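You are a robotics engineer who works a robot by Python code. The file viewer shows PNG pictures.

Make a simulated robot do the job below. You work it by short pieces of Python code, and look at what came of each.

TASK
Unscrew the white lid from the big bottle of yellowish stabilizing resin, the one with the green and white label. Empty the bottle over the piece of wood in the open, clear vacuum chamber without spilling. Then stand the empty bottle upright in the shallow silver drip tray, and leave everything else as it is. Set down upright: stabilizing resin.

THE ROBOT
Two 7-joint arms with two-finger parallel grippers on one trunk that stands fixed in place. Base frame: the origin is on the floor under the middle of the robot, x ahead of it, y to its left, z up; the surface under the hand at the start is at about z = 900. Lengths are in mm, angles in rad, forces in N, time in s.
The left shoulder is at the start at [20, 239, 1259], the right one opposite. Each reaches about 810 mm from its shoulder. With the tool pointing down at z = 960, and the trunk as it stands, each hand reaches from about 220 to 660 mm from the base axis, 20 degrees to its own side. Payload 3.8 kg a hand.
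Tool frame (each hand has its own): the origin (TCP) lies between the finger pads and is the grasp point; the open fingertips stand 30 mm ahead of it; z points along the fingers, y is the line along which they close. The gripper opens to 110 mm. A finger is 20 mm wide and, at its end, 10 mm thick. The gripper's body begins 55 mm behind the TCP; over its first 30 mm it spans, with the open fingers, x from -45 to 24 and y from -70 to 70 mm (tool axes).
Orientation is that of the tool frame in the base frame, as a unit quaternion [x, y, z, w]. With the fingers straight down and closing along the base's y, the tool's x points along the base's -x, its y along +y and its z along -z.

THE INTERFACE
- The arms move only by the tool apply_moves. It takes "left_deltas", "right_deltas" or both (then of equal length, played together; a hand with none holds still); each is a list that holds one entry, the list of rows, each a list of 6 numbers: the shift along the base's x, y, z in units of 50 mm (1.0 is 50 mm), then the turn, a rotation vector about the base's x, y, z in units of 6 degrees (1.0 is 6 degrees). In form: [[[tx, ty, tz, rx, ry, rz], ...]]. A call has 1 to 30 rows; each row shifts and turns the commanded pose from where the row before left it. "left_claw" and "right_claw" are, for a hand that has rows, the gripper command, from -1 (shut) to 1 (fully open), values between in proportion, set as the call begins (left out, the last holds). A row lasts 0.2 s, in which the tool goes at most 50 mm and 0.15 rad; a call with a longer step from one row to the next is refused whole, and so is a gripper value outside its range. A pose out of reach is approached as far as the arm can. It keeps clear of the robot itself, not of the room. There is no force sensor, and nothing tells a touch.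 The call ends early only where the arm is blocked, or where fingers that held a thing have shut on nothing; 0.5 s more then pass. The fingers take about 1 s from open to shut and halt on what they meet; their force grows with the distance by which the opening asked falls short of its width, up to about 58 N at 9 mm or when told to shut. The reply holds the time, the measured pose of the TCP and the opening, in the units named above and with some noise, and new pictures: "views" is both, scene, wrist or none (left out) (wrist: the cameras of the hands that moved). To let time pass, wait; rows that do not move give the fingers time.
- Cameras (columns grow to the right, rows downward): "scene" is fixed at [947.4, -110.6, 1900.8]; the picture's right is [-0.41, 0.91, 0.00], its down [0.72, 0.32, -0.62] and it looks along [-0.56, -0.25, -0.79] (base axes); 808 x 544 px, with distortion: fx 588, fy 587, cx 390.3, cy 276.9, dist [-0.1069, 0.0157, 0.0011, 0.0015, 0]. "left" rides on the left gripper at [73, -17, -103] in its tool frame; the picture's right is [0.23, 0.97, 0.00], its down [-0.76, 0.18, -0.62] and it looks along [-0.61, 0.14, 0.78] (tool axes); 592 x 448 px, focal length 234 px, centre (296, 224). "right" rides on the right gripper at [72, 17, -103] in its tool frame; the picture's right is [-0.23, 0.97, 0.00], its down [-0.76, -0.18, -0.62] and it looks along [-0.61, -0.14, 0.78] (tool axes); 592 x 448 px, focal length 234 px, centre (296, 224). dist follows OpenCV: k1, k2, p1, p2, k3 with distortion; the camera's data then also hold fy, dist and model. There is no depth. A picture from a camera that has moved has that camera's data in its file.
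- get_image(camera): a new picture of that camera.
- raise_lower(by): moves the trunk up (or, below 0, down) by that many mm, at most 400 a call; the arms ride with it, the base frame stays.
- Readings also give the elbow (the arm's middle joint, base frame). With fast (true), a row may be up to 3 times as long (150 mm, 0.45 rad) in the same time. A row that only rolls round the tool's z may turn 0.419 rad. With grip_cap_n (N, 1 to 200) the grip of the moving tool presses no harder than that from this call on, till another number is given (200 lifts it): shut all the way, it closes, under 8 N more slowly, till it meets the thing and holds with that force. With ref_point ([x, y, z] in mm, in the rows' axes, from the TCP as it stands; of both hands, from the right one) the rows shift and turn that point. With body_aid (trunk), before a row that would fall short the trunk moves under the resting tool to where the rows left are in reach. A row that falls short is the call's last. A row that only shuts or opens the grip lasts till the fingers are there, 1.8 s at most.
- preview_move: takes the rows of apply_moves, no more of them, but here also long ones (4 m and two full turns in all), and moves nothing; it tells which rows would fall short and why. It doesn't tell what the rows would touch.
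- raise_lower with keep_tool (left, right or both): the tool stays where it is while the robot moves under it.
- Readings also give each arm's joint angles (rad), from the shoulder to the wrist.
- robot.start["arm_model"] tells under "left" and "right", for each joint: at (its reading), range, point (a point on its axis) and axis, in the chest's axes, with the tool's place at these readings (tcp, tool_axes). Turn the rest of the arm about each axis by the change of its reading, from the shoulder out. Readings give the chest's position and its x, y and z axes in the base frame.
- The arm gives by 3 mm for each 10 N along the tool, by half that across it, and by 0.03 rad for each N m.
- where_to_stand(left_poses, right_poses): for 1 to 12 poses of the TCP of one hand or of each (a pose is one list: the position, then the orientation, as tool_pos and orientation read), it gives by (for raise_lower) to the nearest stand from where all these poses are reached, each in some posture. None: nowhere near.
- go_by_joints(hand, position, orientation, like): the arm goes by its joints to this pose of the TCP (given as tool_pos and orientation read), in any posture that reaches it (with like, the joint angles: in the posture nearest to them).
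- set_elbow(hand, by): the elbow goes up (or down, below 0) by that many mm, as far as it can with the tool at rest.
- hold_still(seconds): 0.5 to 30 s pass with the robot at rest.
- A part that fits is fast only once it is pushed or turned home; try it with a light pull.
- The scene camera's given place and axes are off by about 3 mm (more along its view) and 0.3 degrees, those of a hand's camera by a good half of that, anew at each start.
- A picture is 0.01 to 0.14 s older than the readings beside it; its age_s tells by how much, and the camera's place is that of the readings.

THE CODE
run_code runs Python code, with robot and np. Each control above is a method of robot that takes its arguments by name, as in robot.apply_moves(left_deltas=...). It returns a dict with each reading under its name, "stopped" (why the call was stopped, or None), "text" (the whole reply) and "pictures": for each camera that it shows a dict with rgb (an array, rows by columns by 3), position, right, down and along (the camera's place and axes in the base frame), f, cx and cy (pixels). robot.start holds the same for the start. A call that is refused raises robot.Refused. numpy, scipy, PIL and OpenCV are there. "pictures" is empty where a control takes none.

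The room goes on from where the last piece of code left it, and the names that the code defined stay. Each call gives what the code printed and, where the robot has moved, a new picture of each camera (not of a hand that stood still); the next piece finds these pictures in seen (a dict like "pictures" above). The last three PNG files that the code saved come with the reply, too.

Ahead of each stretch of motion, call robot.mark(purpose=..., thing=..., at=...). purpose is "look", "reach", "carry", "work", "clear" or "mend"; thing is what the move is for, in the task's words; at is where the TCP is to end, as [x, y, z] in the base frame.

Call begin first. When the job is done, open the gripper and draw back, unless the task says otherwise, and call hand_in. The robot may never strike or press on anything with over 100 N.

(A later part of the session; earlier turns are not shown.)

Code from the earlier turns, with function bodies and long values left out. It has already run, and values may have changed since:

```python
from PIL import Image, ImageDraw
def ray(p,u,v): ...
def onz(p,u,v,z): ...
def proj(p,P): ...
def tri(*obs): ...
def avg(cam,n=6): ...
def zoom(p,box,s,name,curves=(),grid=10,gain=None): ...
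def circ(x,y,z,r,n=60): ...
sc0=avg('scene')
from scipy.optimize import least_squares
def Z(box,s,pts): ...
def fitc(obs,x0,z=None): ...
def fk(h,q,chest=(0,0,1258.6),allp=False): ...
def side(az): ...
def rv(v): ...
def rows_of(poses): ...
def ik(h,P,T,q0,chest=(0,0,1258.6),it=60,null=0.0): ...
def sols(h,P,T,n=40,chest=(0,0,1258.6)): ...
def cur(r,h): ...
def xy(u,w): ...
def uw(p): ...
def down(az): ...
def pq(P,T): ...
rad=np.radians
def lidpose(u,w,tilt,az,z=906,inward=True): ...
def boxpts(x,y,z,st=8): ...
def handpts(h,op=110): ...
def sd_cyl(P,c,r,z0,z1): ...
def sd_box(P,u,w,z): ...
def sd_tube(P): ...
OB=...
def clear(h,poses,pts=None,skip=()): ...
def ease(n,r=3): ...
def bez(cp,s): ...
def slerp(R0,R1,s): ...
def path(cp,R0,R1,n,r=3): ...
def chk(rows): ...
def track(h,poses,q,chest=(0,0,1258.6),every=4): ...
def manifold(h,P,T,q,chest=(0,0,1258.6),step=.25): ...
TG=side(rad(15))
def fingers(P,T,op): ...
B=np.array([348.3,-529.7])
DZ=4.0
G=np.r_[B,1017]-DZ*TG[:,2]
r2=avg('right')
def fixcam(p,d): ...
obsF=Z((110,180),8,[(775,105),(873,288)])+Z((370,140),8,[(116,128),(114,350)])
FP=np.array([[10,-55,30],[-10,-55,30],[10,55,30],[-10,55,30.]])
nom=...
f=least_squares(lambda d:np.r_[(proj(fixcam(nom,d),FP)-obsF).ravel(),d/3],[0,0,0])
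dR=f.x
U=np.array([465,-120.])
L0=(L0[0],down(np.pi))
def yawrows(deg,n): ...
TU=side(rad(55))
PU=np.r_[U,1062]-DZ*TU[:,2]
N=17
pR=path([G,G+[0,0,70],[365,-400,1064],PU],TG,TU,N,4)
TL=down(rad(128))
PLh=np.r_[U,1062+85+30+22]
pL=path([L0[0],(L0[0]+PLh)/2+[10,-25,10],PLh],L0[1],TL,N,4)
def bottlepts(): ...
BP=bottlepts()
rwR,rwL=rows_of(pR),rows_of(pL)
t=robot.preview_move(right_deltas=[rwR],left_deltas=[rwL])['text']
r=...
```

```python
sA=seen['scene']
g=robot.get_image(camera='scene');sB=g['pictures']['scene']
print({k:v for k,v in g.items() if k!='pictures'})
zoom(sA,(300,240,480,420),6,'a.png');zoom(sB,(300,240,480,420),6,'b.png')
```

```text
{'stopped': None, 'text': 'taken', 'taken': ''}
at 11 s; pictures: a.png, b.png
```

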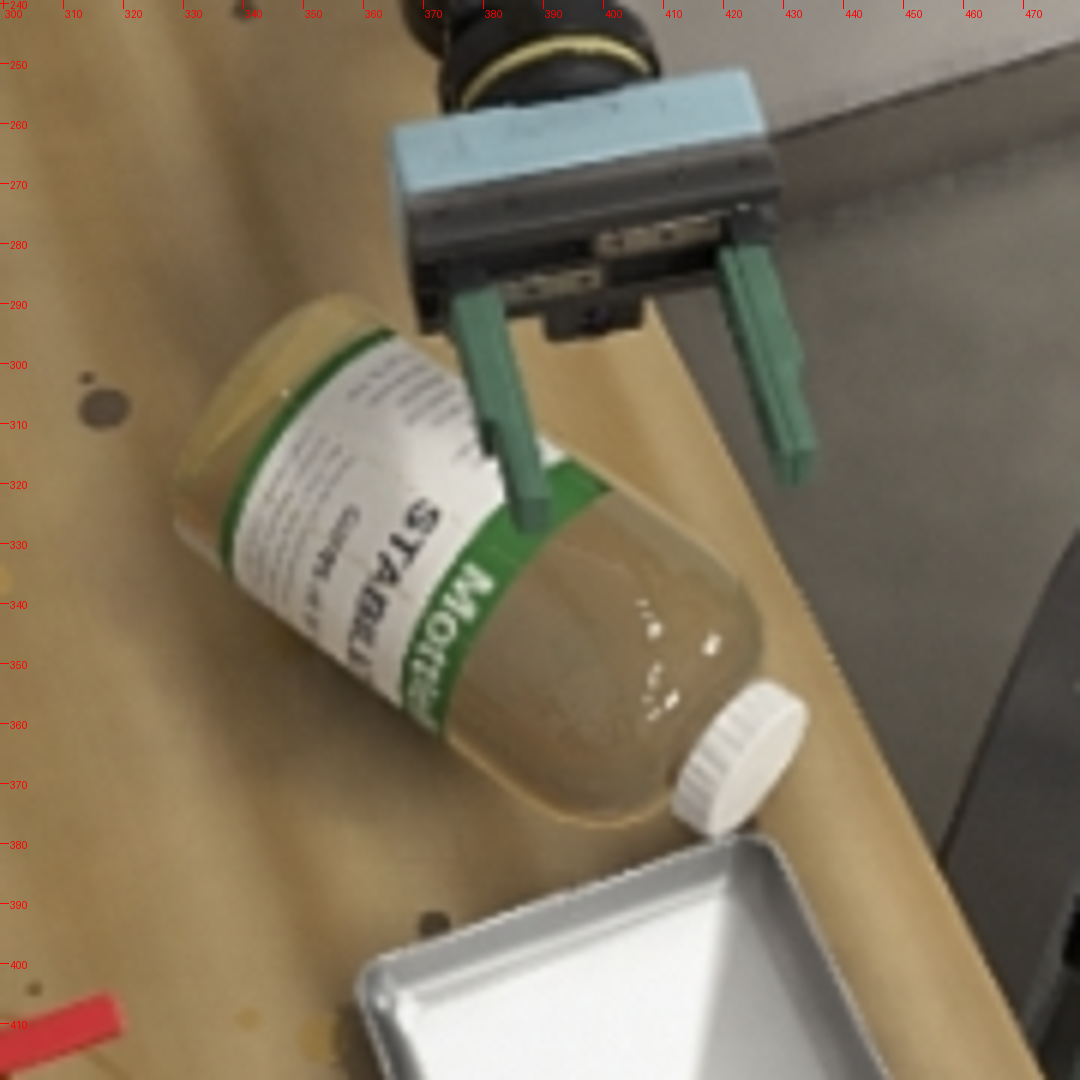

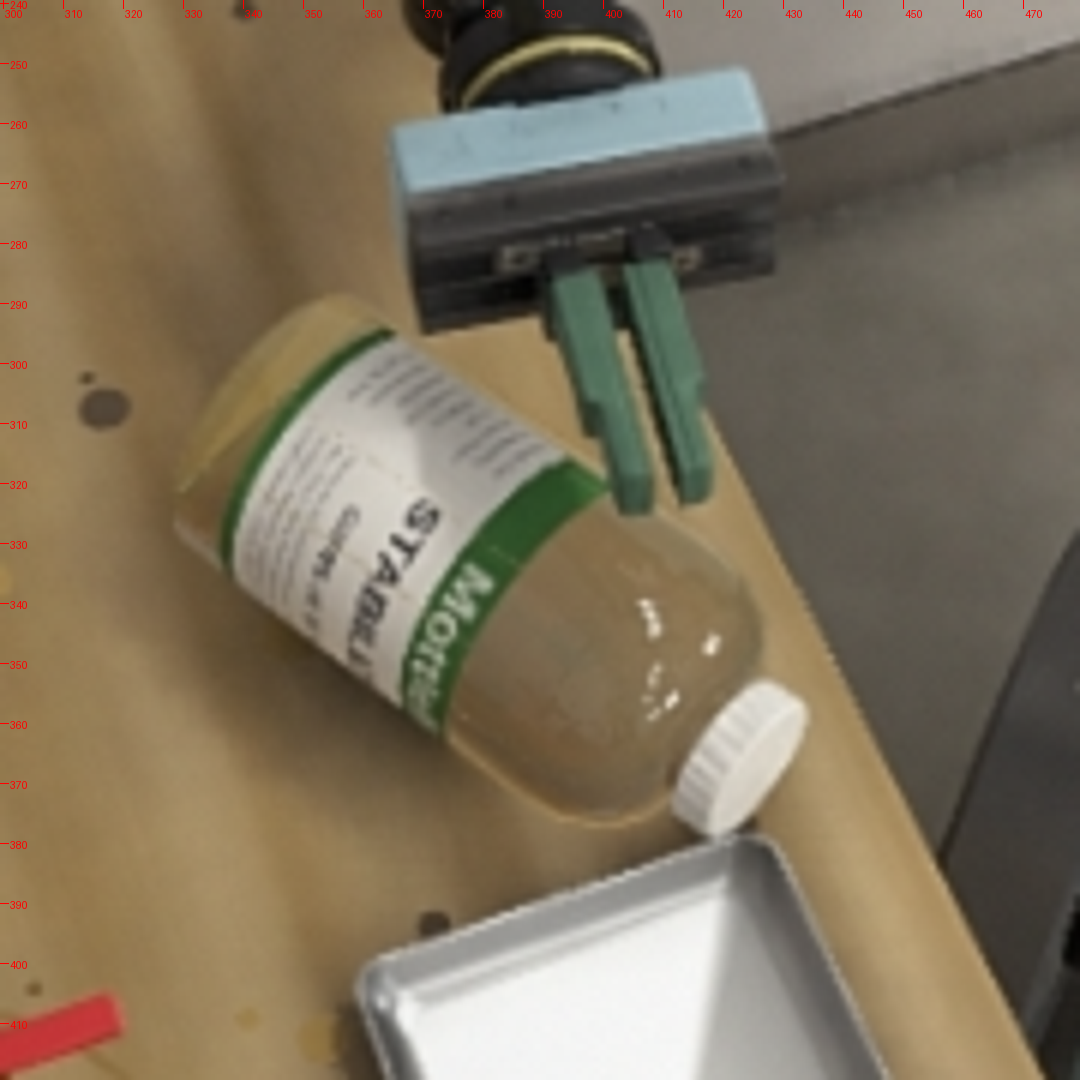

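```python
sc2=avg('scene');l2=avg('left');rM=r
zoom(l2,(0,0,260,200),5,'b.png',curves=fingers(*cur(r,'right'),2))
zoom(sc2,(315,270,450,395),9,'a.png')
zoom(l2,(140,130,450,290),4,'c.png',curves=fingers(*cur(r,'left'),76))
```

```text
at 11 s; pictures: b.png, a.png, c.png
```

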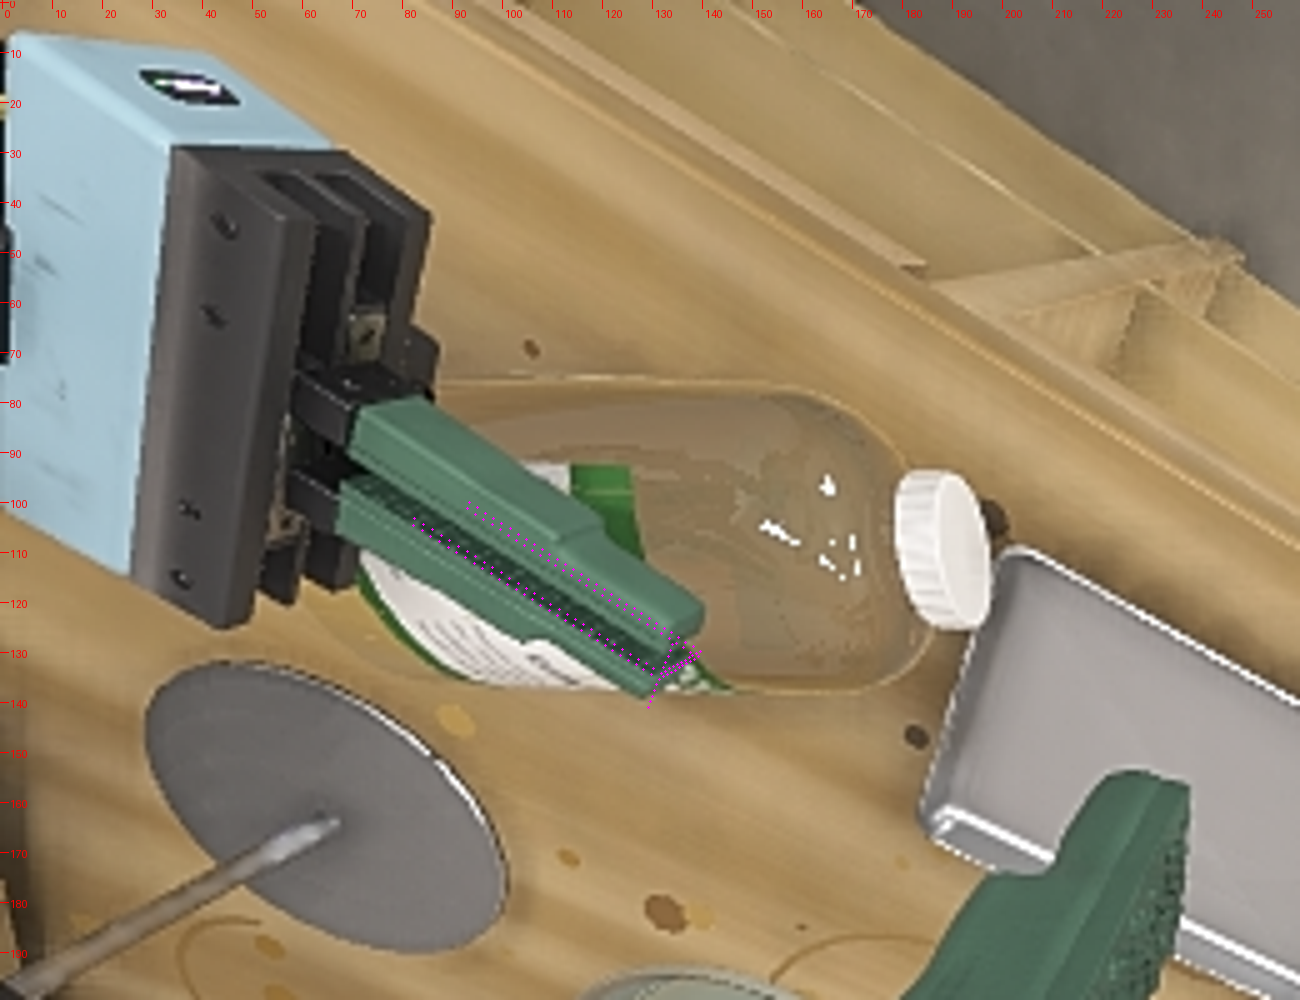

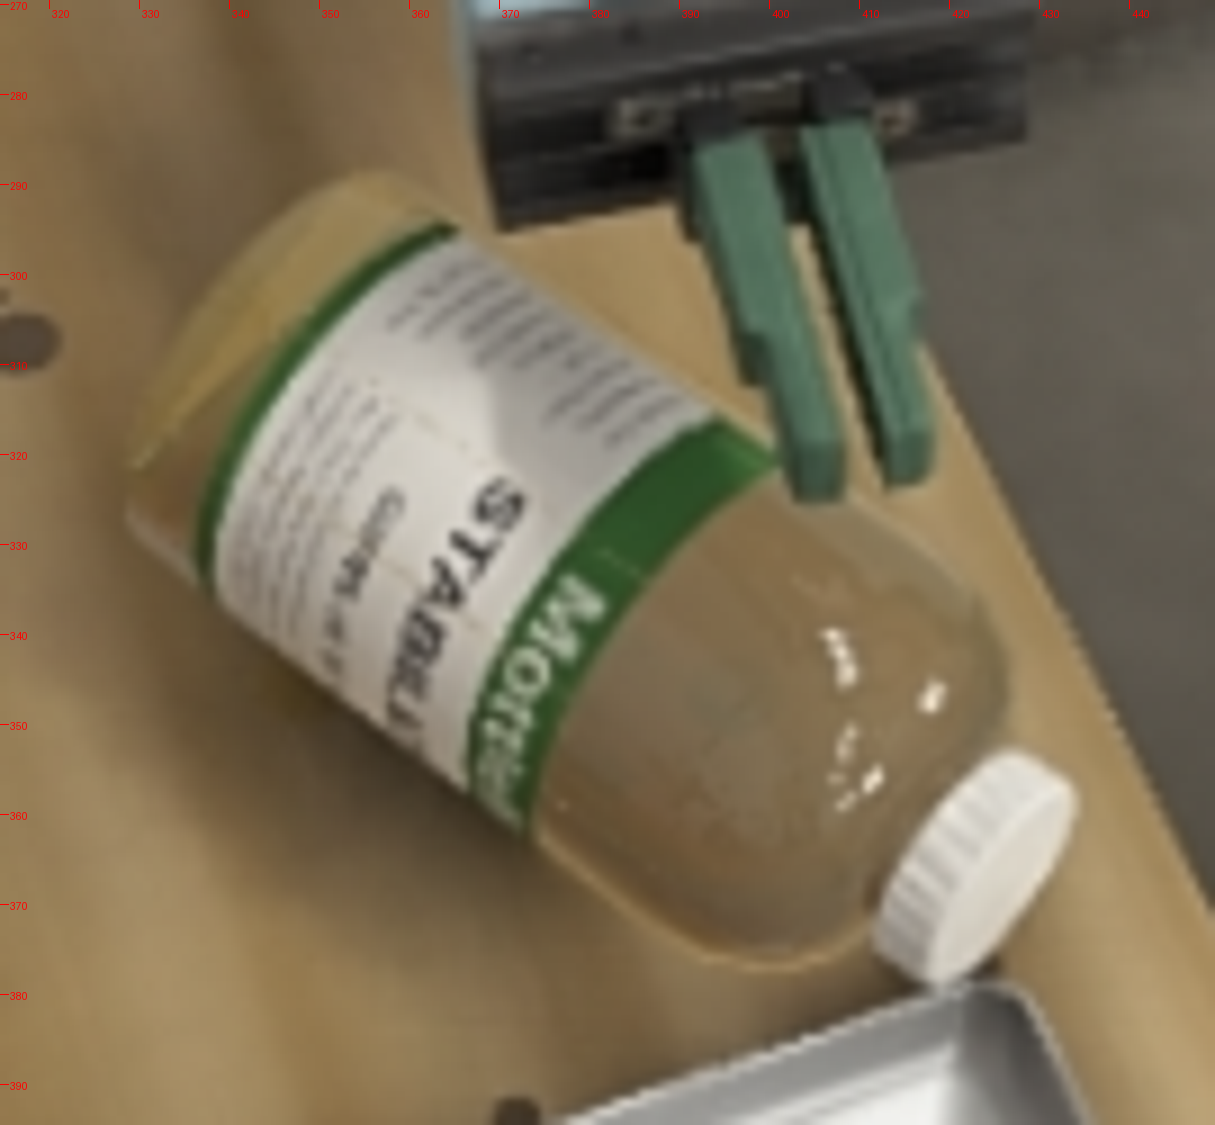

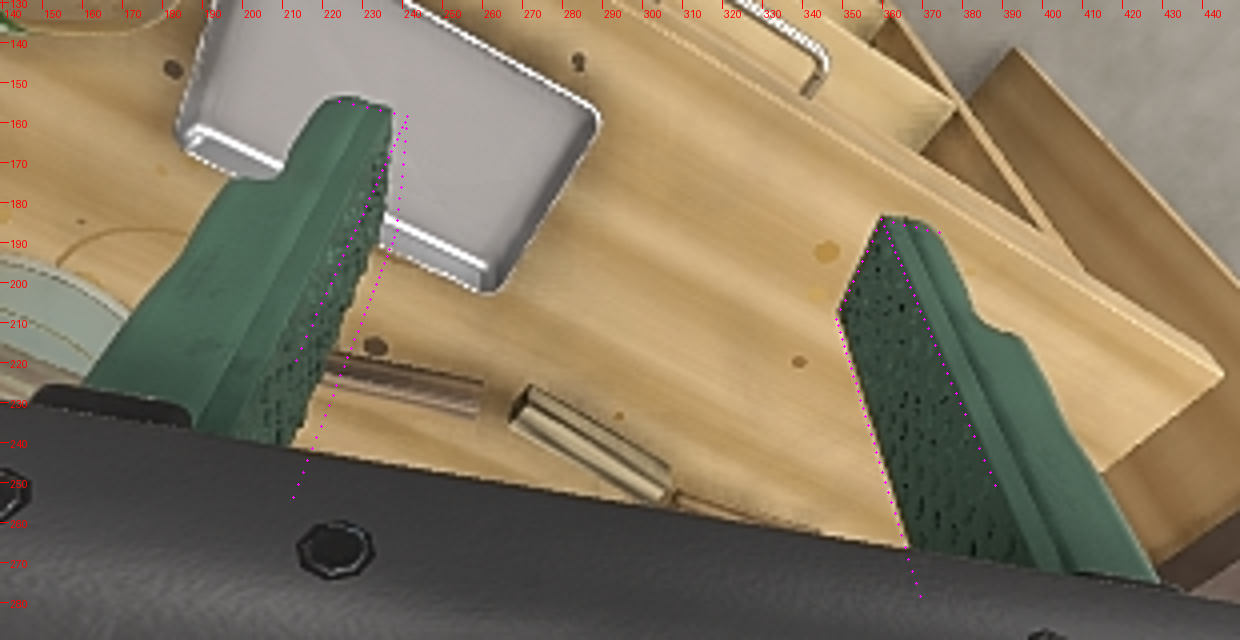

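```python
sil_s=Z((315,270),9,[(440,218),(580,320),(720,415),(900,535),(150,545),(215,600),(340,693),(470,790),(600,893)])
sil_l=Z((0,0),5,[(450,379),(600,376),(750,381),(500,686),(600,689),(735,692),(830,694)])
def cylres(x,obs):
    a=np.array([np.cos(x[3]),np.sin(x[3]),0]);c=np.array([x[0],-380,x[1]]);out=[]
    for p,pts in obs:
        for u,v in pts:
            o,d=ray(p,u,v);n=np.cross(d,a);n/=np.linalg.norm(n);out.append(abs((c-o)@n)-x[2])
    return out
for obs in([(sc2,sil_s)],[(l2,sil_l)]):
    f=least_squares(lambda x:cylres(x,obs)+[10*(x[1]-949)],[380,949,49,rad(65)]);print(f.x,np.degrees(f.x[3]),np.abs(f.fun).max())
f=least_squares(lambda x:cylres(x,[(sc2,sil_s),(l2,sil_l)]),[380,949,49,rad(65)]);print(f.x,np.degrees(f.x[3]),np.abs(f.fun).max())
cs=Z((315,270),9,[(1003,877)])[0];cl=Z((0,0),5,[(964,552)])[0]
print(tri((sc2,*cs),(l2,*cl)),onz(sc2,*cs,949),onz(l2,*cl,949))
print('spots',tri((sc0,283.5,382.9),(l2,*Z((0,0),5,[(665,913)])[0])),tri((sc0,371.9,393.4),(l2,*Z((0,0),5,[(917,737)])[0])))
```

```text
[402.45  949.     47.81    1.285] 73.60264639809377 0.8635342526052412
[395.069 949.     49.148   1.306] 74.83091965907327 0.9033563593377423
[397.466 939.644  49.093   1.293] 74.10771162600071 2.1258364729112955
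(array([ 427.973, -268.955,  941.88 ]), [np.float64(1.1059335641423902), np.float64(1.105933564142248)]) [ 431.209 -268.785  949.   ] [ 427.557 -264.608  949.   ]
spots (array([ 544.319, -515.378,  891.113]), [np.float64(0.19652603395494533), np.float64(0.19652603395492638)]) (array([ 495.947, -349.342,  892.965]), [np.float64(0.8373336165040058), np.float64(0.8373336165039587)])
at 11 s; pictures: none, as the robot has not moved
```

```python
azB=rad(74.2);aB=np.array([np.cos(azB),np.sin(azB),0]);capT=np.array([429.5,-267.5,948]);baseC=capT-202*aB
def sd_lying(P):
    t=(P-baseC)@aB;rr=np.linalg.norm(P-baseC-t[:,None]*aB,axis=1)-50;b=np.maximum(-t,t-202)
    return np.hypot(np.maximum(rr,0),np.maximum(b,0))+np.minimum(np.maximum(rr,b),0)
OB['bottle']=sd_lying
HG=90
TD=down(azB);G2=baseC+HG*aB+[0,0,4];H2=G2+[0,0,100]
Pc,Tc=cur(r,'right')
p3=path([Pc,(Pc+H2)/2+[0,0,10],H2],Tc,TD,14,2);rw=rows_of(p3);print(G2,chk(rw),clear('right',p3))
tail=[(H2,TD),(G2,TD),(G2+[0,0,15],TD),(G2+[20,80,90],side(rad(65))),([462,-123,1040],side(rad(55))),([555,-425,1120],side(rad(40))),([625,-505,1220],side(rad(40))@rv([0,0,rad(155)])),([555,-425,1120],side(rad(40))),([552,-244,995],side(rad(45)))]
print(robot.preview_move(right_deltas=[rw+rows_of(tail)])['text'])
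q=track('right',p3,r['right_joint angles'])
```

```text
[ 399.005 -375.268  952.   ] (14, np.float64(4.478826052910855), np.float64(0.13667790544414368)) {'table': (95, 0), 'oven': (188, 6), 'handle': (177, 5), 'plunger': (168, 6), 'chamber': (142, 14), 'valve': (147, 14), 'gauge': (271, 14), 'tray': (120, 14), 'chlid': (256, 0), 'bottle': (11, 0)}
every row is in reach
0 [-0.498  0.886  0.247  2.118 -0.762  0.354 -1.479] 0.0 0.0 [ -49. -493. 1071.]
4 [-0.906  1.368  0.575  2.135 -0.902  0.322 -1.159] 0.0 0.0 [  -3. -558. 1209.]
8 [-1.041  1.572  0.882  2.076 -1.361  0.812 -0.688] 0.0 0.0 [  49. -561. 1254.]
12 [-0.981  1.877  0.822  1.963 -1.431  1.198 -0.636] 0.0 0.0 [ 129. -540. 1308.]
14 [-0.976  1.981  0.782  1.925 -1.433  1.278 -0.641] 0.0 0.0 [ 154. -526. 1324.]
at 11 s; pictures: scene, right
```

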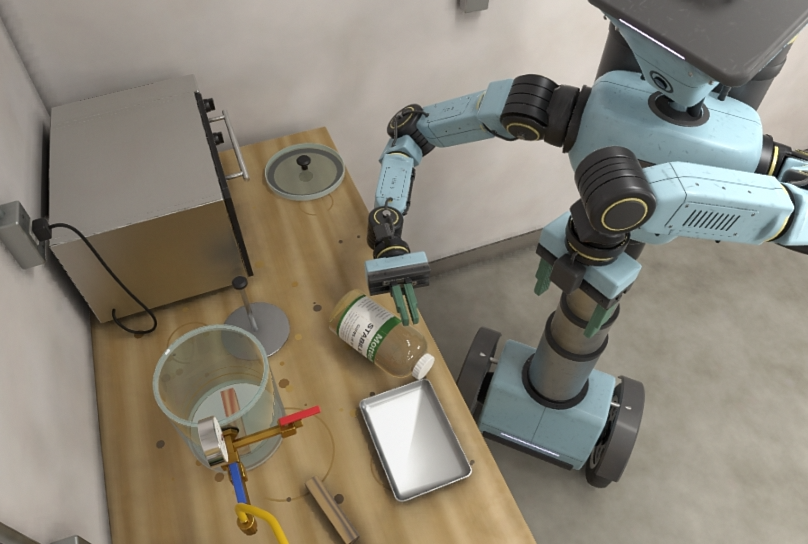

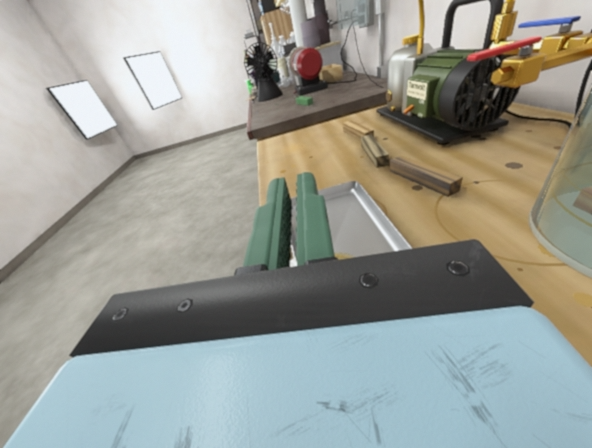

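```python
robot.mark(purpose='mend',thing='bottle of stabilizing resin',at=[float(v) for v in G2])
r=robot.apply_moves(right_deltas=[rw],right_claw=1,grip_cap_n=200)
print(H2);print(r['text'])
r3=fixcam(avg('right'),dR)
def ring(c,a,rr,n=60):
    a=np.array(a,float);e1=np.cross(a,[0.3,0.5,0.8]);e1/=np.linalg.norm(e1);e2=np.cross(a,e1);t=np.linspace(0,2*np.pi,n,endpoint=False)
    return c+rr*(np.cos(t)[:,None]*e1+np.sin(t)[:,None]*e2)
zoom(r3,(160,0,420,280),4,'a.png',curves=[ring(baseC+t*aB,aB,rr) for t,rr in[(0,49),(60,49),(118,49),(155,49),(188,25),(202,25)]])
```

```text
[ 399.005 -375.268 1052.   ]
t: 14.3
left_tool_pos: [450.4, -76.8, 1296.9]
left_orientation: [0.237, 0.972, -0.001, -0.002]
left_opening: 76.0
left_joint angles: [2.094, -0.133, -1.641, 0.93, -1.063, 1.768, -2.524]
left_elbow: [294.2, 167.1, 1415.2]
right_tool_pos: [398.8, -374.4, 1053.8]
right_orientation: [0.798, 0.603, -0.002, -0.003]
right_opening: 110.1
right_joint angles: [-0.852, 2.047, 0.606, 1.923, -1.365, 1.194, -0.658]
right_elbow: [158.3, -517.5, 1347.7]
right joints allow a turn about the tool's z of: [4.014, -2.269]
trunk travel left (down, up): [-356.0, 214.0]
chest position: [-0.4, 1.3, 1259.8]
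chest axes: [[1.0, 0.0, 0.0001], [0.0, 1.0, 0.0], [-0.0001, 0.0, 1.0]]
at 14 s; pictures: scene, right, a.png
```

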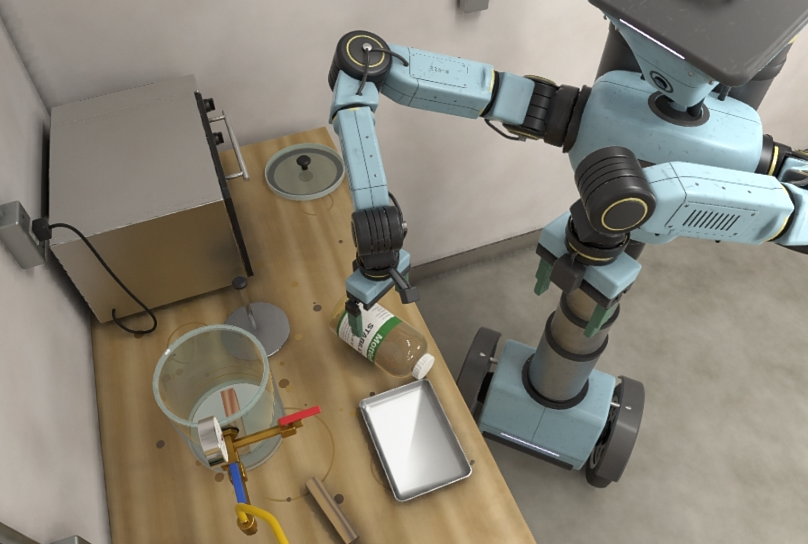

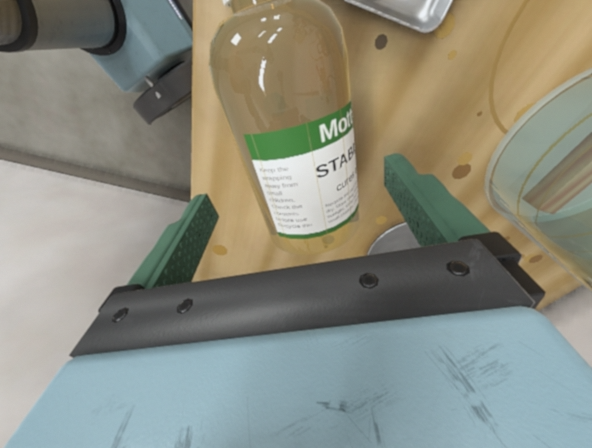

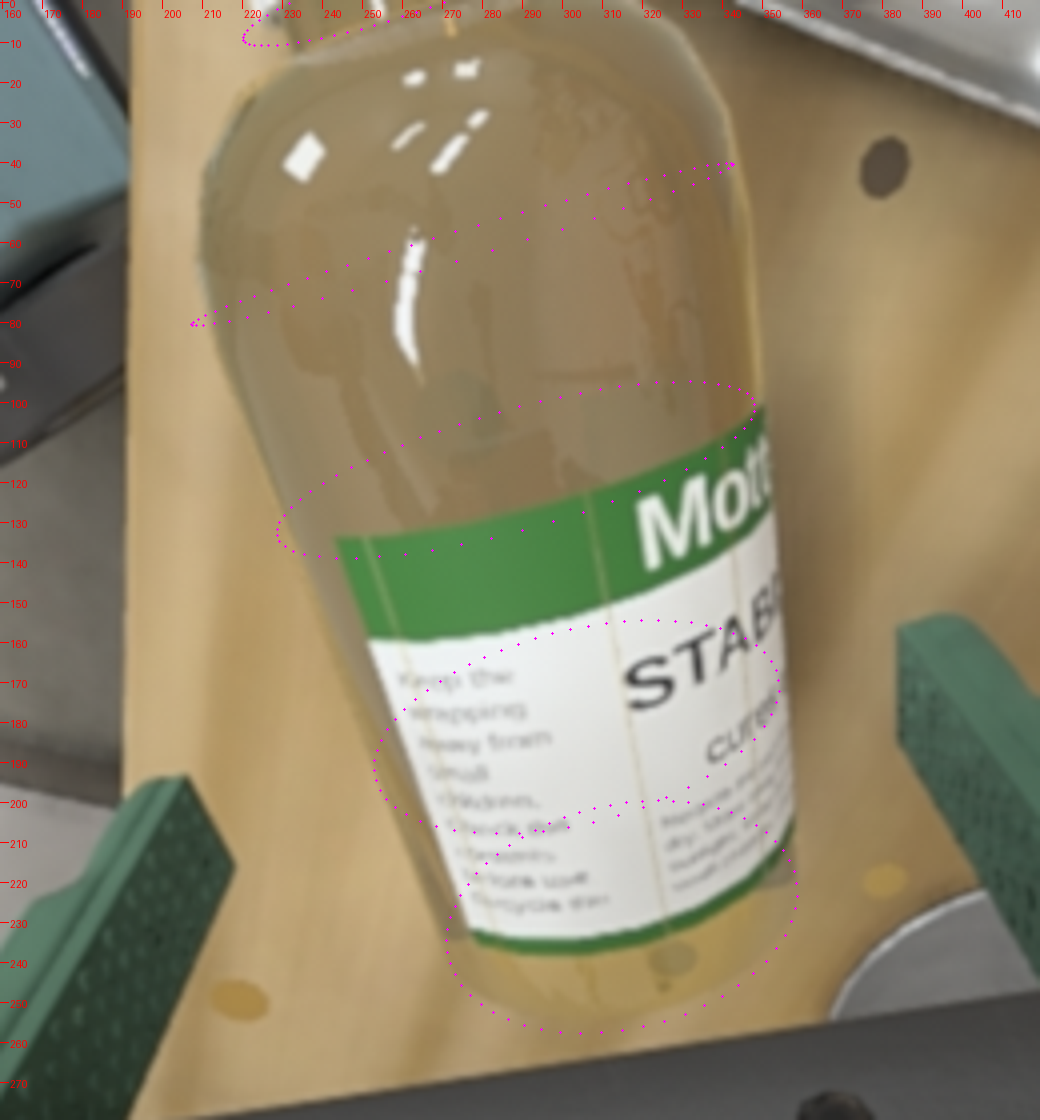

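```python
sil_r=Z((160,0),4,[(215,345),(285,530),(370,735),(440,915),(752,250),(764,405),(781,620),(795,820)])
f=least_squares(lambda x:cylres(x,[(r3,sil_r)])+[10*(x[1]-948)],[380,949,49,rad(65)]);print(f.x,np.degrees(f.x[3]),np.abs(f.fun).max())
azB=f.x[3];aB=np.array([np.cos(azB),np.sin(azB),0]);c0=np.array([f.x[0],-380,948])
G2n=c0+((G2-c0)@aB)*aB+[0,0,4];print(G2n)
assert np.linalg.norm(G2n-G2)<5 and abs(azB-rad(74.2))<.04
TD2=down(azB)
p4=path([H2,G2n+[0,0,80],G2n+[0,0,60],G2n],TD,TD2,8,3)
r=robot.apply_moves(right_deltas=[rows_of(p4)],views='wrist');print(r['text']);pa=r['pictures']['right']
G2=G2n;TD=TD2
if not r['stopped']:
    r=robot.apply_moves(right_deltas=[[[0]*6]*3],right_claw=-1,views='wrist');print(r['text']);pb=r['pictures']['right']
    Image.fromarray(np.hstack([pa['rgb'],pb['rgb']])).save('a.png')
```

```text
[399.681 948.     48.554   1.292] 74.03555992903134 0.5048685375500028
[ 400.881 -375.805  952.   ]
t: 16.3
left_tool_pos: [450.5, -76.8, 1296.9]
left_orientation: [0.237, 0.972, -0.001, -0.002]
left_opening: 76.0
left_joint angles: [2.096, -0.133, -1.641, 0.927, -1.063, 1.77, -2.524]
left_elbow: [294.2, 167.1, 1415.2]
right_tool_pos: [400.2, -375.3, 953.2]
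right_orientation: [0.798, 0.603, -0.001, -0.003]
right_opening: 110.1
right_joint angles: [-1.019, 2.227, 0.398, 1.847, -1.374, 0.815, -0.642]
right_elbow: [209.6, -488.4, 1340.9]
right joints allow a turn about the tool's z of: [3.84, -2.269]
trunk travel left (down, up): [-356.0, 214.0]
chest position: [0.6, 0.4, 1258.4]
chest axes: [[1.0, 0.0, 0.0], [0.0, 1.0, 0.0001], [0.0, -0.0001, 1.0]]
t: 17.5
left_tool_pos: [450.4, -76.9, 1296.8]
left_orientation: [0.237, 0.972, -0.001, -0.002]
left_opening: 76.0
left_joint angles: [2.096, -0.133, -1.641, 0.929, -1.063, 1.77, -2.524]
left_elbow: [294.2, 167.1, 1415.2]
right_tool_pos: [400.6, -375.0, 953.3]
right_orientation: [0.798, 0.603, -0.001, -0.002]
right_opening: 99.5
right_joint angles: [-1.016, 2.225, 0.396, 1.85, -1.379, 0.813, -0.637]
right_elbow: [211.5, -488.3, 1341.8]
right joints allow a turn about the tool's z of: [3.84, -2.269]
trunk travel left (down, up): [-356.0, 214.0]
chest position: [0.6, 0.4, 1258.5]
chest axes: [[1.0, 0.0, 0.0], [0.0, 1.0, 0.0001], [0.0, -0.0001, 1.0]]
at 18 s; pictures: scene, right, a.png
```

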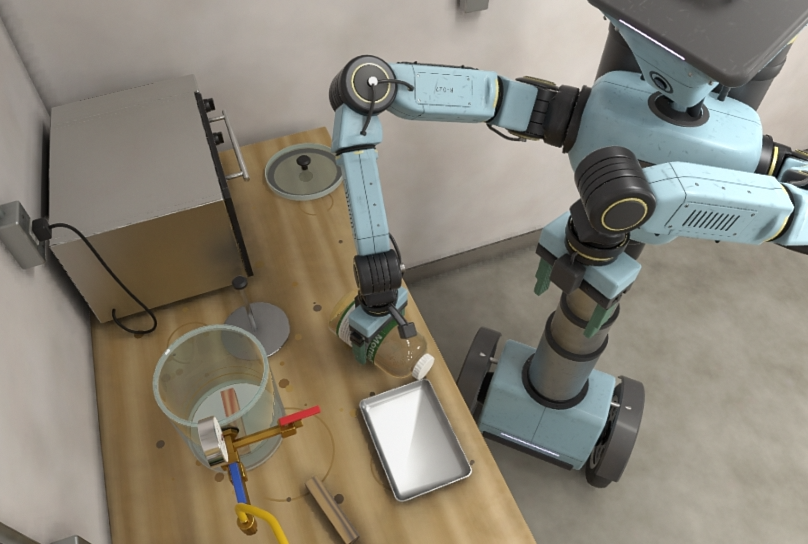

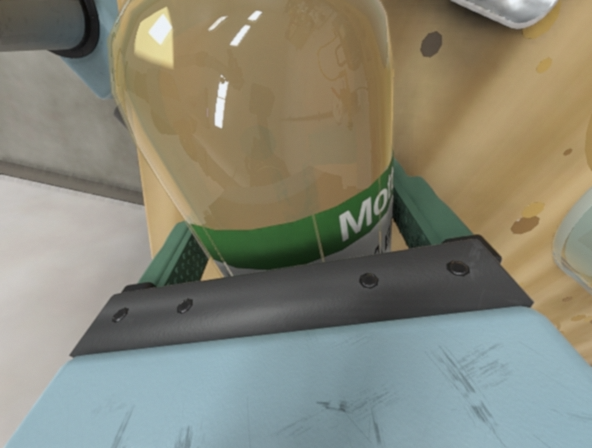

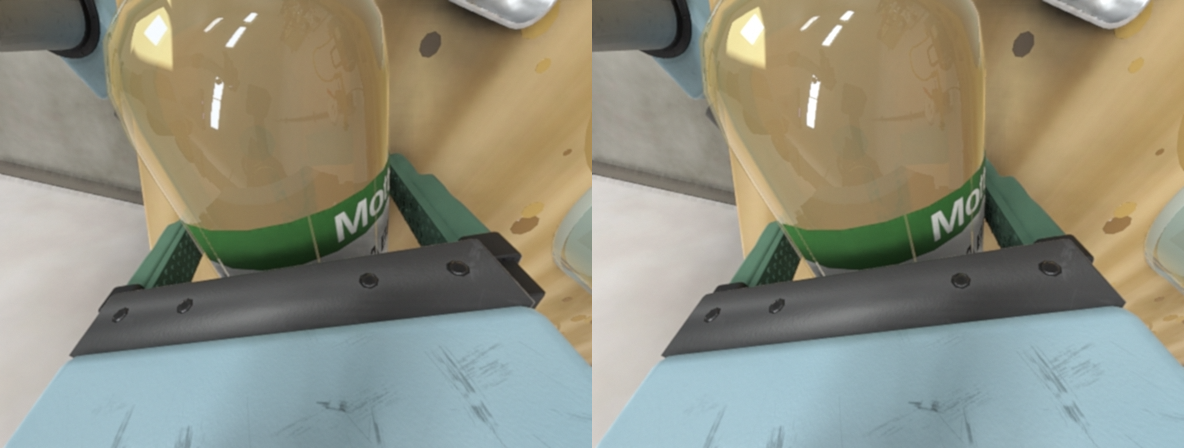

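```python
pb=avg('right',3);sb=avg('scene',3)
r=robot.apply_moves(right_deltas=[[[0,0,d/50,0,0,0] for d in(2,4,5,3)]],right_claw=-1);print(r['text'])
pc=avg('right',3);s_c=avg('scene',3)
Image.fromarray(np.hstack([pb['rgb'],pc['rgb']])).save('a.png')
Image.fromarray(np.hstack([sb['rgb'][260:400,310:450],s_c['rgb'][260:400,310:450]])).resize((1400,700),Image.BICUBIC).save('b.png')
```

```text
t: 18.8
left_tool_pos: [450.1, -78.9, 1297.8]
left_orientation: [0.237, 0.972, -0.001, -0.002]
left_opening: 76.0
left_joint angles: [2.096, -0.133, -1.641, 0.927, -1.063, 1.77, -2.524]
left_elbow: [294.2, 167.1, 1415.2]
right_tool_pos: [399.3, -377.2, 967.0]
right_orientation: [0.798, 0.602, -0.002, -0.003]
right_opening: 99.5
right_joint angles: [-0.969, 2.213, 0.389, 1.868, -1.363, 0.848, -0.646]
right_elbow: [201.6, -488.5, 1350.8]
right joints allow a turn about the tool's z of: [3.84, -2.269]
trunk travel left (down, up): [-356.0, 214.0]
chest position: [1.0, -0.0, 1258.4]
chest axes: [[1.0, 0.0, -0.0004], [0.0, 1.0, 0.0004], [0.0004, -0.0004, 1.0]]
at 19 s; pictures: scene, right, a.png, b.png
```

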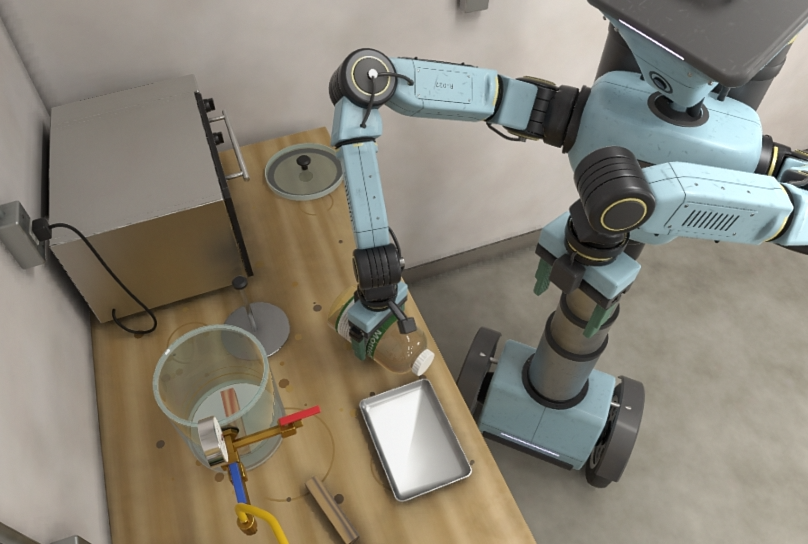

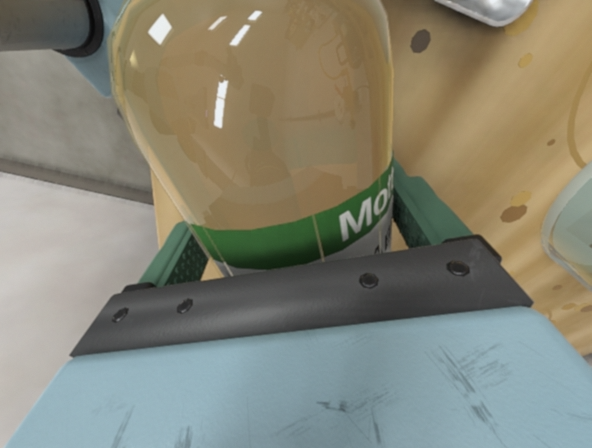

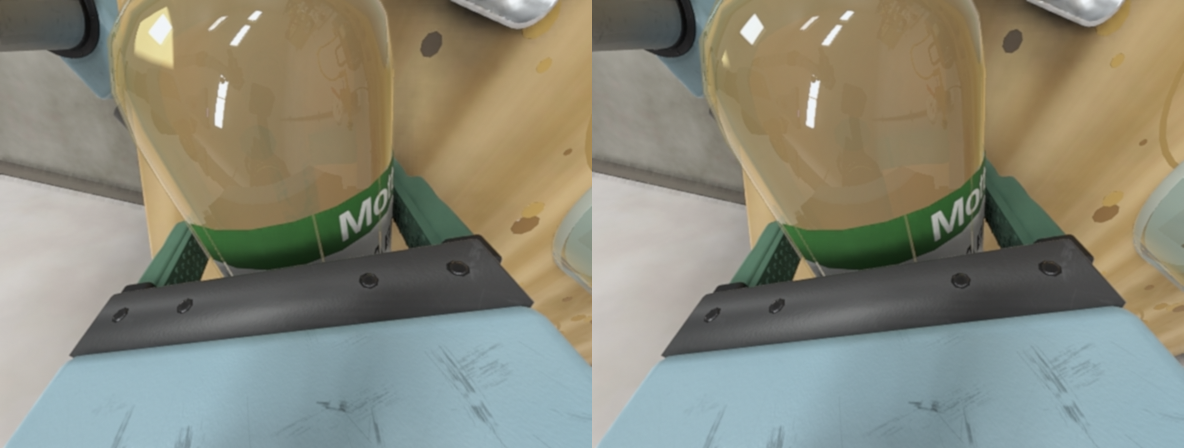

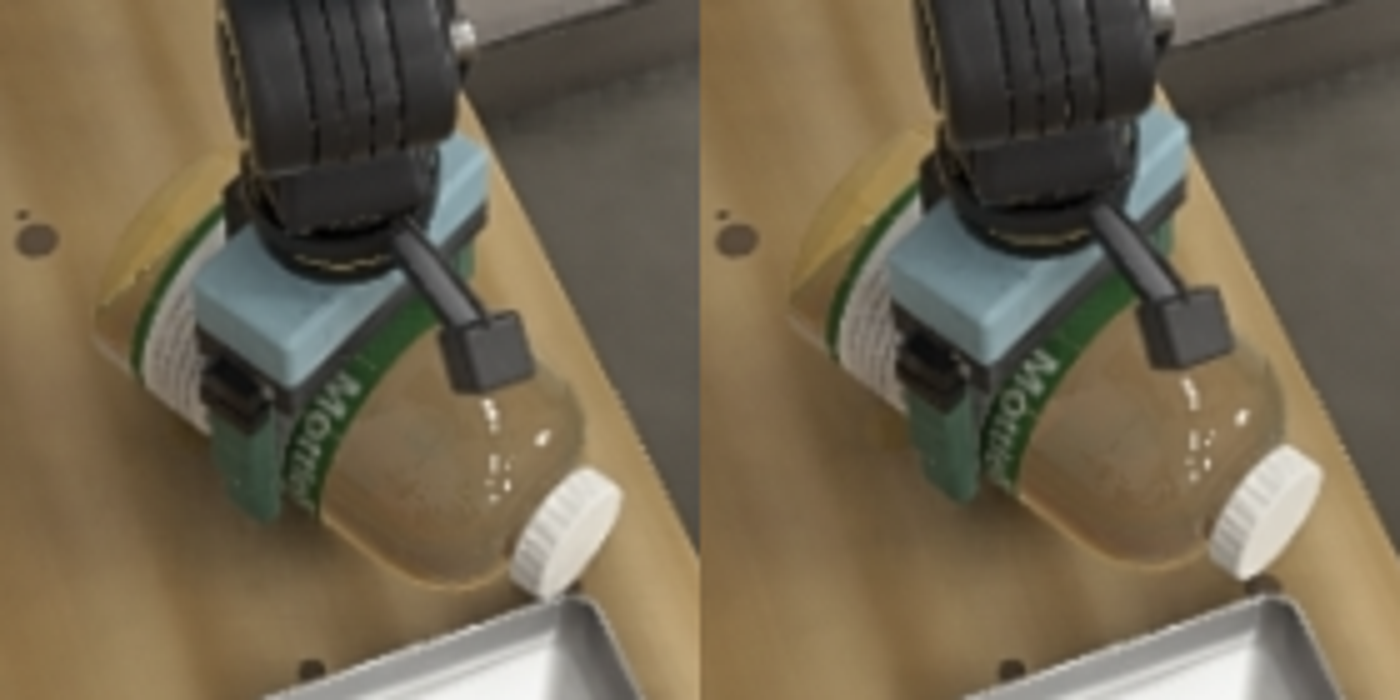

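```python
BP=bottlepts()+[27,0,0]   # grip is now 90 mm above the base
Pa=G2+[0,0,14];TV=side(rad(62));PV=np.array([402,-378,1012.])
ss=ease(16,3)
p5=[(Pa+(PV-Pa)*np.array([s,s,np.sin(min(1,s/.68)*np.pi/2)]),slerp(TD,TV,s)) for s in ss]
rw=rows_of(p5);print(chk(rw),clear('right',p5,BP,skip=('bottle',)),clear('right',p5,skip=('bottle',)))
t=robot.preview_move(right_deltas=[rw+rows_of([(PV,TV)]+tail[4:])])['text'];print(t)
if 'every' in t:
    robot.mark(purpose='mend',thing='bottle of stabilizing resin',at=[float(v) for v in PV])
    r=robot.apply_moves(right_deltas=[rw],right_claw=-1);print(r['text'])
    pd=avg('right',3)
    Image.fromarray(np.hstack([pc['rgb'],pd['rgb']])).save('a.png')
```

```text
(16, np.float64(7.3318298349362125), np.float64(0.11770376583227952)) {'table': (6, 7), 'oven': (216, 5), 'handle': (271, 4), 'plunger': (140, 0), 'chamber': (153, 0), 'valve': (159, 8), 'gauge': (288, 13), 'tray': (19, 0), 'chlid': (331, 0)} {'table': (36, 0), 'oven': (86, 15), 'handle': (118, 13), 'plunger': (104, 12), 'chamber': (138, 3), 'valve': (144, 0), 'gauge': (268, 16), 'tray': (58, 0), 'chlid': (206, 16)}
right hand would fall short: row 15, 16, 17, 18, 19, 21 (row 15: joint 1 at its end (1 is at the shoulder); short by 0.0 mm and 0.07 rad; another posture of the arm reaches the last pose; with body_aid the robot looks for a place from which the rows are in reach)
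at 19 s; pictures: scene
```

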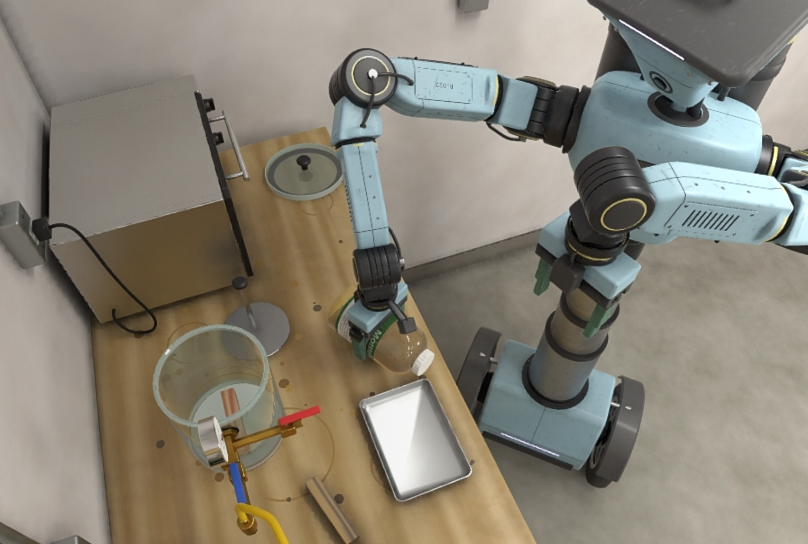

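```python
manifold('right',Pa,TD,r['right_joint angles'])
def standup(PV,az,n=16):
    TV=side(rad(az));ss=ease(n,3);PV=np.array(PV,float)
    return [(Pa+(PV-Pa)*np.array([s,s,np.sin(min(1,s/.6)*np.pi/2)]),slerp(TD,TV,s)) for s in ss]
for PV_ in([402,-378,1015],[400,-330,1025],[420,-280,1035]):
  for az in(20,35,50,65):
    ps=standup(PV_,az)
    t=robot.preview_move(right_deltas=[rows_of(ps+tail[4:])])['text'];print(PV_,az,t[:170])
```

```text
[-1.152  2.059  0.692  1.864 -1.518  1.037 -0.611] [ 183. -515. 1306.]
   [-0.976  2.217  0.392  1.864 -1.366  0.841 -0.643] [ 204. -489. 1350.]
   [-0.89   2.431  0.146  1.864 -1.118  0.615 -0.758] [ 231. -446. 1392.]
   [-0.875  2.566  0.026  1.864 -0.896  0.492 -0.905] [ 247. -414. 1409.]
[402, -378, 1015] 20 every row is in reach
[402, -378, 1015] 35 every row is in reach
[402, -378, 1015] 50 every row is in reach
[402, -378, 1015] 65 right hand would fall short: row 15, 16, 17, 18, 19, 21 (row 15: joint 1 at its end (1 is at the shoulder); short by 1.0 mm and 0.07 rad; another posture of the arm reach
[400, -330, 1025] 20 right hand would fall short: row 19, 20 (row 19: joint 3, 7 at its end (1 is at the shoulder); short by 42.0 mm and 0.768 rad; another posture of the arm reaches the last
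[400, -330, 1025] 35 every row is in reach
[400, -330, 1025] 50 right hand would fall short: row 17, 18, 19, 21 (row 17: joint 1, 7 at its end (1 is at the shoulder); short by 195.0 mm and 0.07 rad; another posture of the arm reaches 
[400, -330, 1025] 65 right hand would fall short: row 17, 18, 19, 21 (row 17: joint 1 at its end (1 is at the shoulder); short by 207.0 mm and 0.175 rad; another posture of the arm reaches th
[420, -280, 1035] 20 right hand would fall short: row 19, 20 (row 19: joint 3, 7 at its end (1 is at the shoulder); short by 42.0 mm and 0.768 rad; another posture of the arm reaches the last
[420, -280, 1035] 35 right hand would fall short: row 13, 14, 15, 16, 17, 18, 19, 21 (row 13: joint 1, 7 at its end (1 is at the shoulder); short by 11.0 mm and 0.157 rad; another posture of 
[420, -280, 1035] 50 right hand would fall short: row 15, 16, 17, 18, 19, 21 (row 15: joint 1, 7 at its end (1 is at the shoulder); short by 4.0 mm and 0.035 rad; another posture of the arm r
[420, -280, 1035] 65 right hand would fall short: row 17, 18, 19, 21 (row 17: joint 1, 7 at its end (1 is at the shoulder); short by 154.0 mm and 0.175 rad; another posture of the arm reaches
at 19 s; pictures: scene
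```

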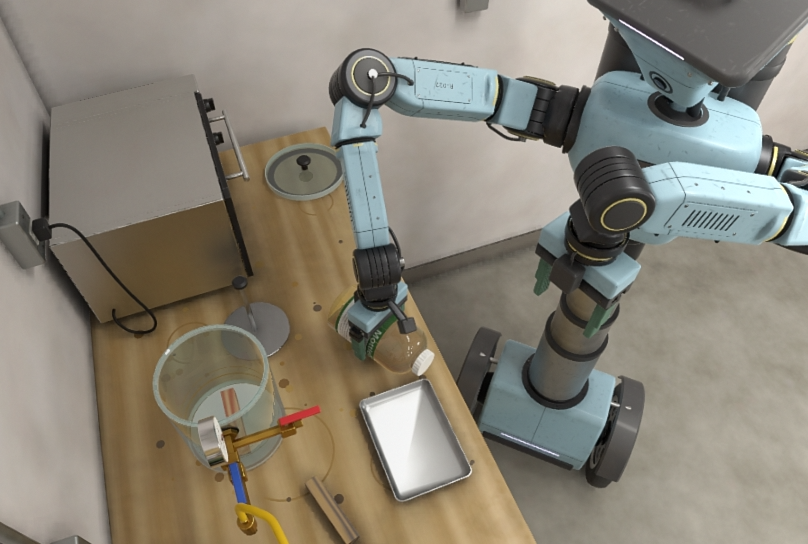

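```python
PV=np.array([402,-378,1015.]);TV=side(rad(35));p5=standup(PV,35,18);rw=rows_of(p5)
print(chk(rw),clear('right',p5,BP,skip=('bottle',)),clear('right',p5,skip=('bottle',)))
t=robot.preview_move(right_deltas=[rows_of(p5+tail[4:])])['text'];print(t)
if 'every' in t:
    robot.mark(purpose='mend',thing='bottle of stabilizing resin',at=[float(v) for v in PV])
    r=robot.apply_moves(right_deltas=[rw],right_claw=-1);print(r['text'])
    pd=avg('right',3)
    Image.fromarray(np.hstack([pc['rgb'],pd['rgb']])).save('a.png')
```

```text
(18, np.float64(7.719970969121413), np.float64(0.10898911061654613)) {'table': (10, 11), 'oven': (216, 6), 'handle': (269, 5), 'plunger': (140, 0), 'chamber': (153, 0), 'valve': (153, 8), 'gauge': (282, 12), 'tray': (19, 0), 'chlid': (331, 0)} {'table': (36, 0), 'oven': (156, 11), 'handle': (142, 12), 'plunger': (133, 10), 'chamber': (140, 18), 'valve': (144, 0), 'gauge': (266, 13), 'tray': (58, 0), 'chlid': (203, 18)}
every row is in reach
t: 23.2
left_tool_pos: [450.2, -78.9, 1297.7]
left_orientation: [0.237, 0.972, -0.001, -0.002]
left_opening: 76.0
left_joint angles: [2.094, -0.133, -1.641, 0.929, -1.063, 1.768, -2.524]
left_elbow: [294.2, 167.1, 1415.2]
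right_tool_pos: [403.1, -377.1, 1016.4]
right_orientation: [0.675, 0.215, 0.673, -0.212]
right_opening: 99.5
right_joint angles: [-0.431, 0.738, 0.314, 1.883, -0.803, 0.625, -1.552]
right_elbow: [-52.1, -463.9, 1036.2]
right joints allow a turn about the tool's z of: [5.934, -1.745]
trunk travel left (down, up): [-356.0, 214.0]
chest position: [1.1, -0.0, 1258.8]
chest axes: [[1.0, 0.0, -0.0004], [0.0, 1.0, 0.0004], [0.0004, -0.0004, 1.0]]
at 23 s; pictures: scene, right, a.png
```

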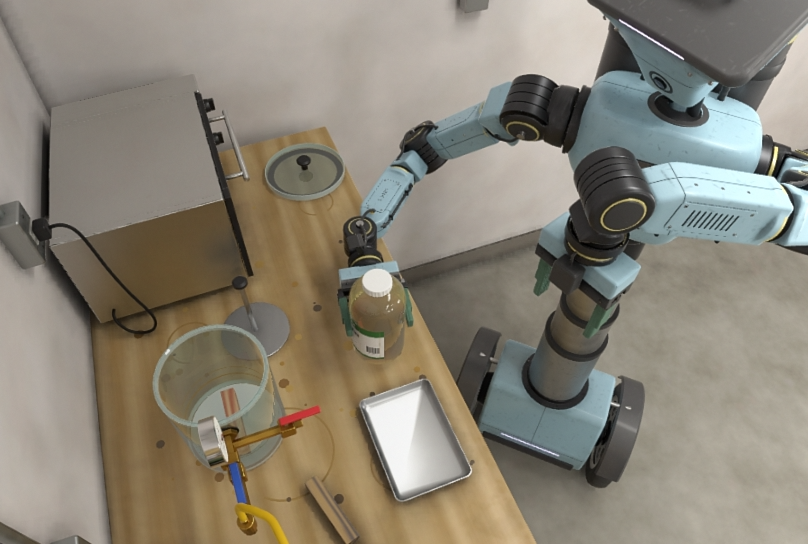

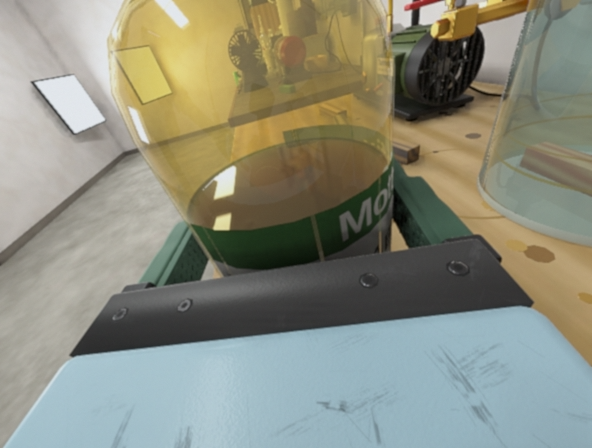

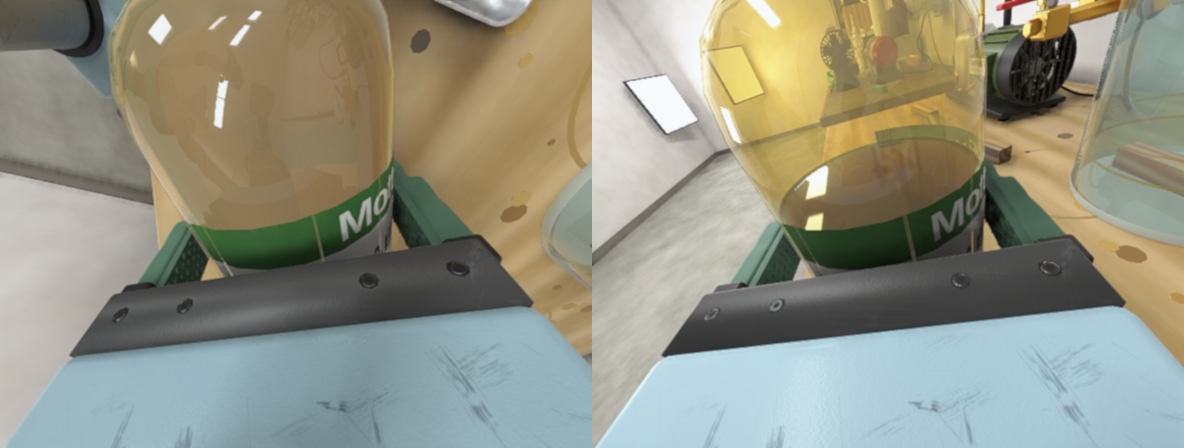

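```python
sc3=avg('scene');l3=avg('left');Pr,Tr=cur(r,'right')
cap_t=np.array([112,0,4.]);cw=Pr+Tr@cap_t;print(cw)
cv=[circ(*cw,25),circ(*(cw-[0,0,14]),25),circ(*(cw-[0,0,202]),48)]+fingers(Pr,Tr,99.5)
zoom(sc3,(330,255,430,370),10,'a.png',curves=cv)
u0,v0=proj(l3,cw)[0].astype(int);print(u0,v0)
zoom(l3,(0,20,200,200),6,'b.png',curves=cv)
Lc=cur(r,'left')
for u_,w_ in((250,430),(250,440),(265,445)):
  for a0 in(130,):
    pre=rows_of([Lc,([*xy(u_,w_),1185],down(rad(a0))),([*xy(u_,w_),1150],down(rad(a0)))])
    t=robot.preview_move(left_deltas=[pre+yawrows(300,10)+yawrows(100,10)])['text']
    print(u_,w_,xy(u_,w_),a0,t[:160])
```

```text
[ 406.529 -374.248 1128.383]
46 149
250 430 [ 480.833 -127.279] 130 left hand would fall short: row 18, 19, 20, 21, 22 (row 18: the arm would meet the robot's body; short by 0.0 mm and 0.157 rad; another posture of the arm reach
250 440 [ 487.904 -134.35 ] 130 left hand would fall short: row 18, 19, 20, 21, 22 (row 18: joint 2, 7 at its end (1 is at the shoulder); short by 1.0 mm and 0.157 rad; another posture of the 
265 445 [ 502.046 -127.279] 130 left hand would fall short: row 1, 2, 18, 19, 20, 21, 22 (row 1: joint 7 at its end (1 is at the shoulder); short by 12.0 mm and 0.035 rad; another posture of t
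at 23 s; pictures: scene, a.png, b.png
```

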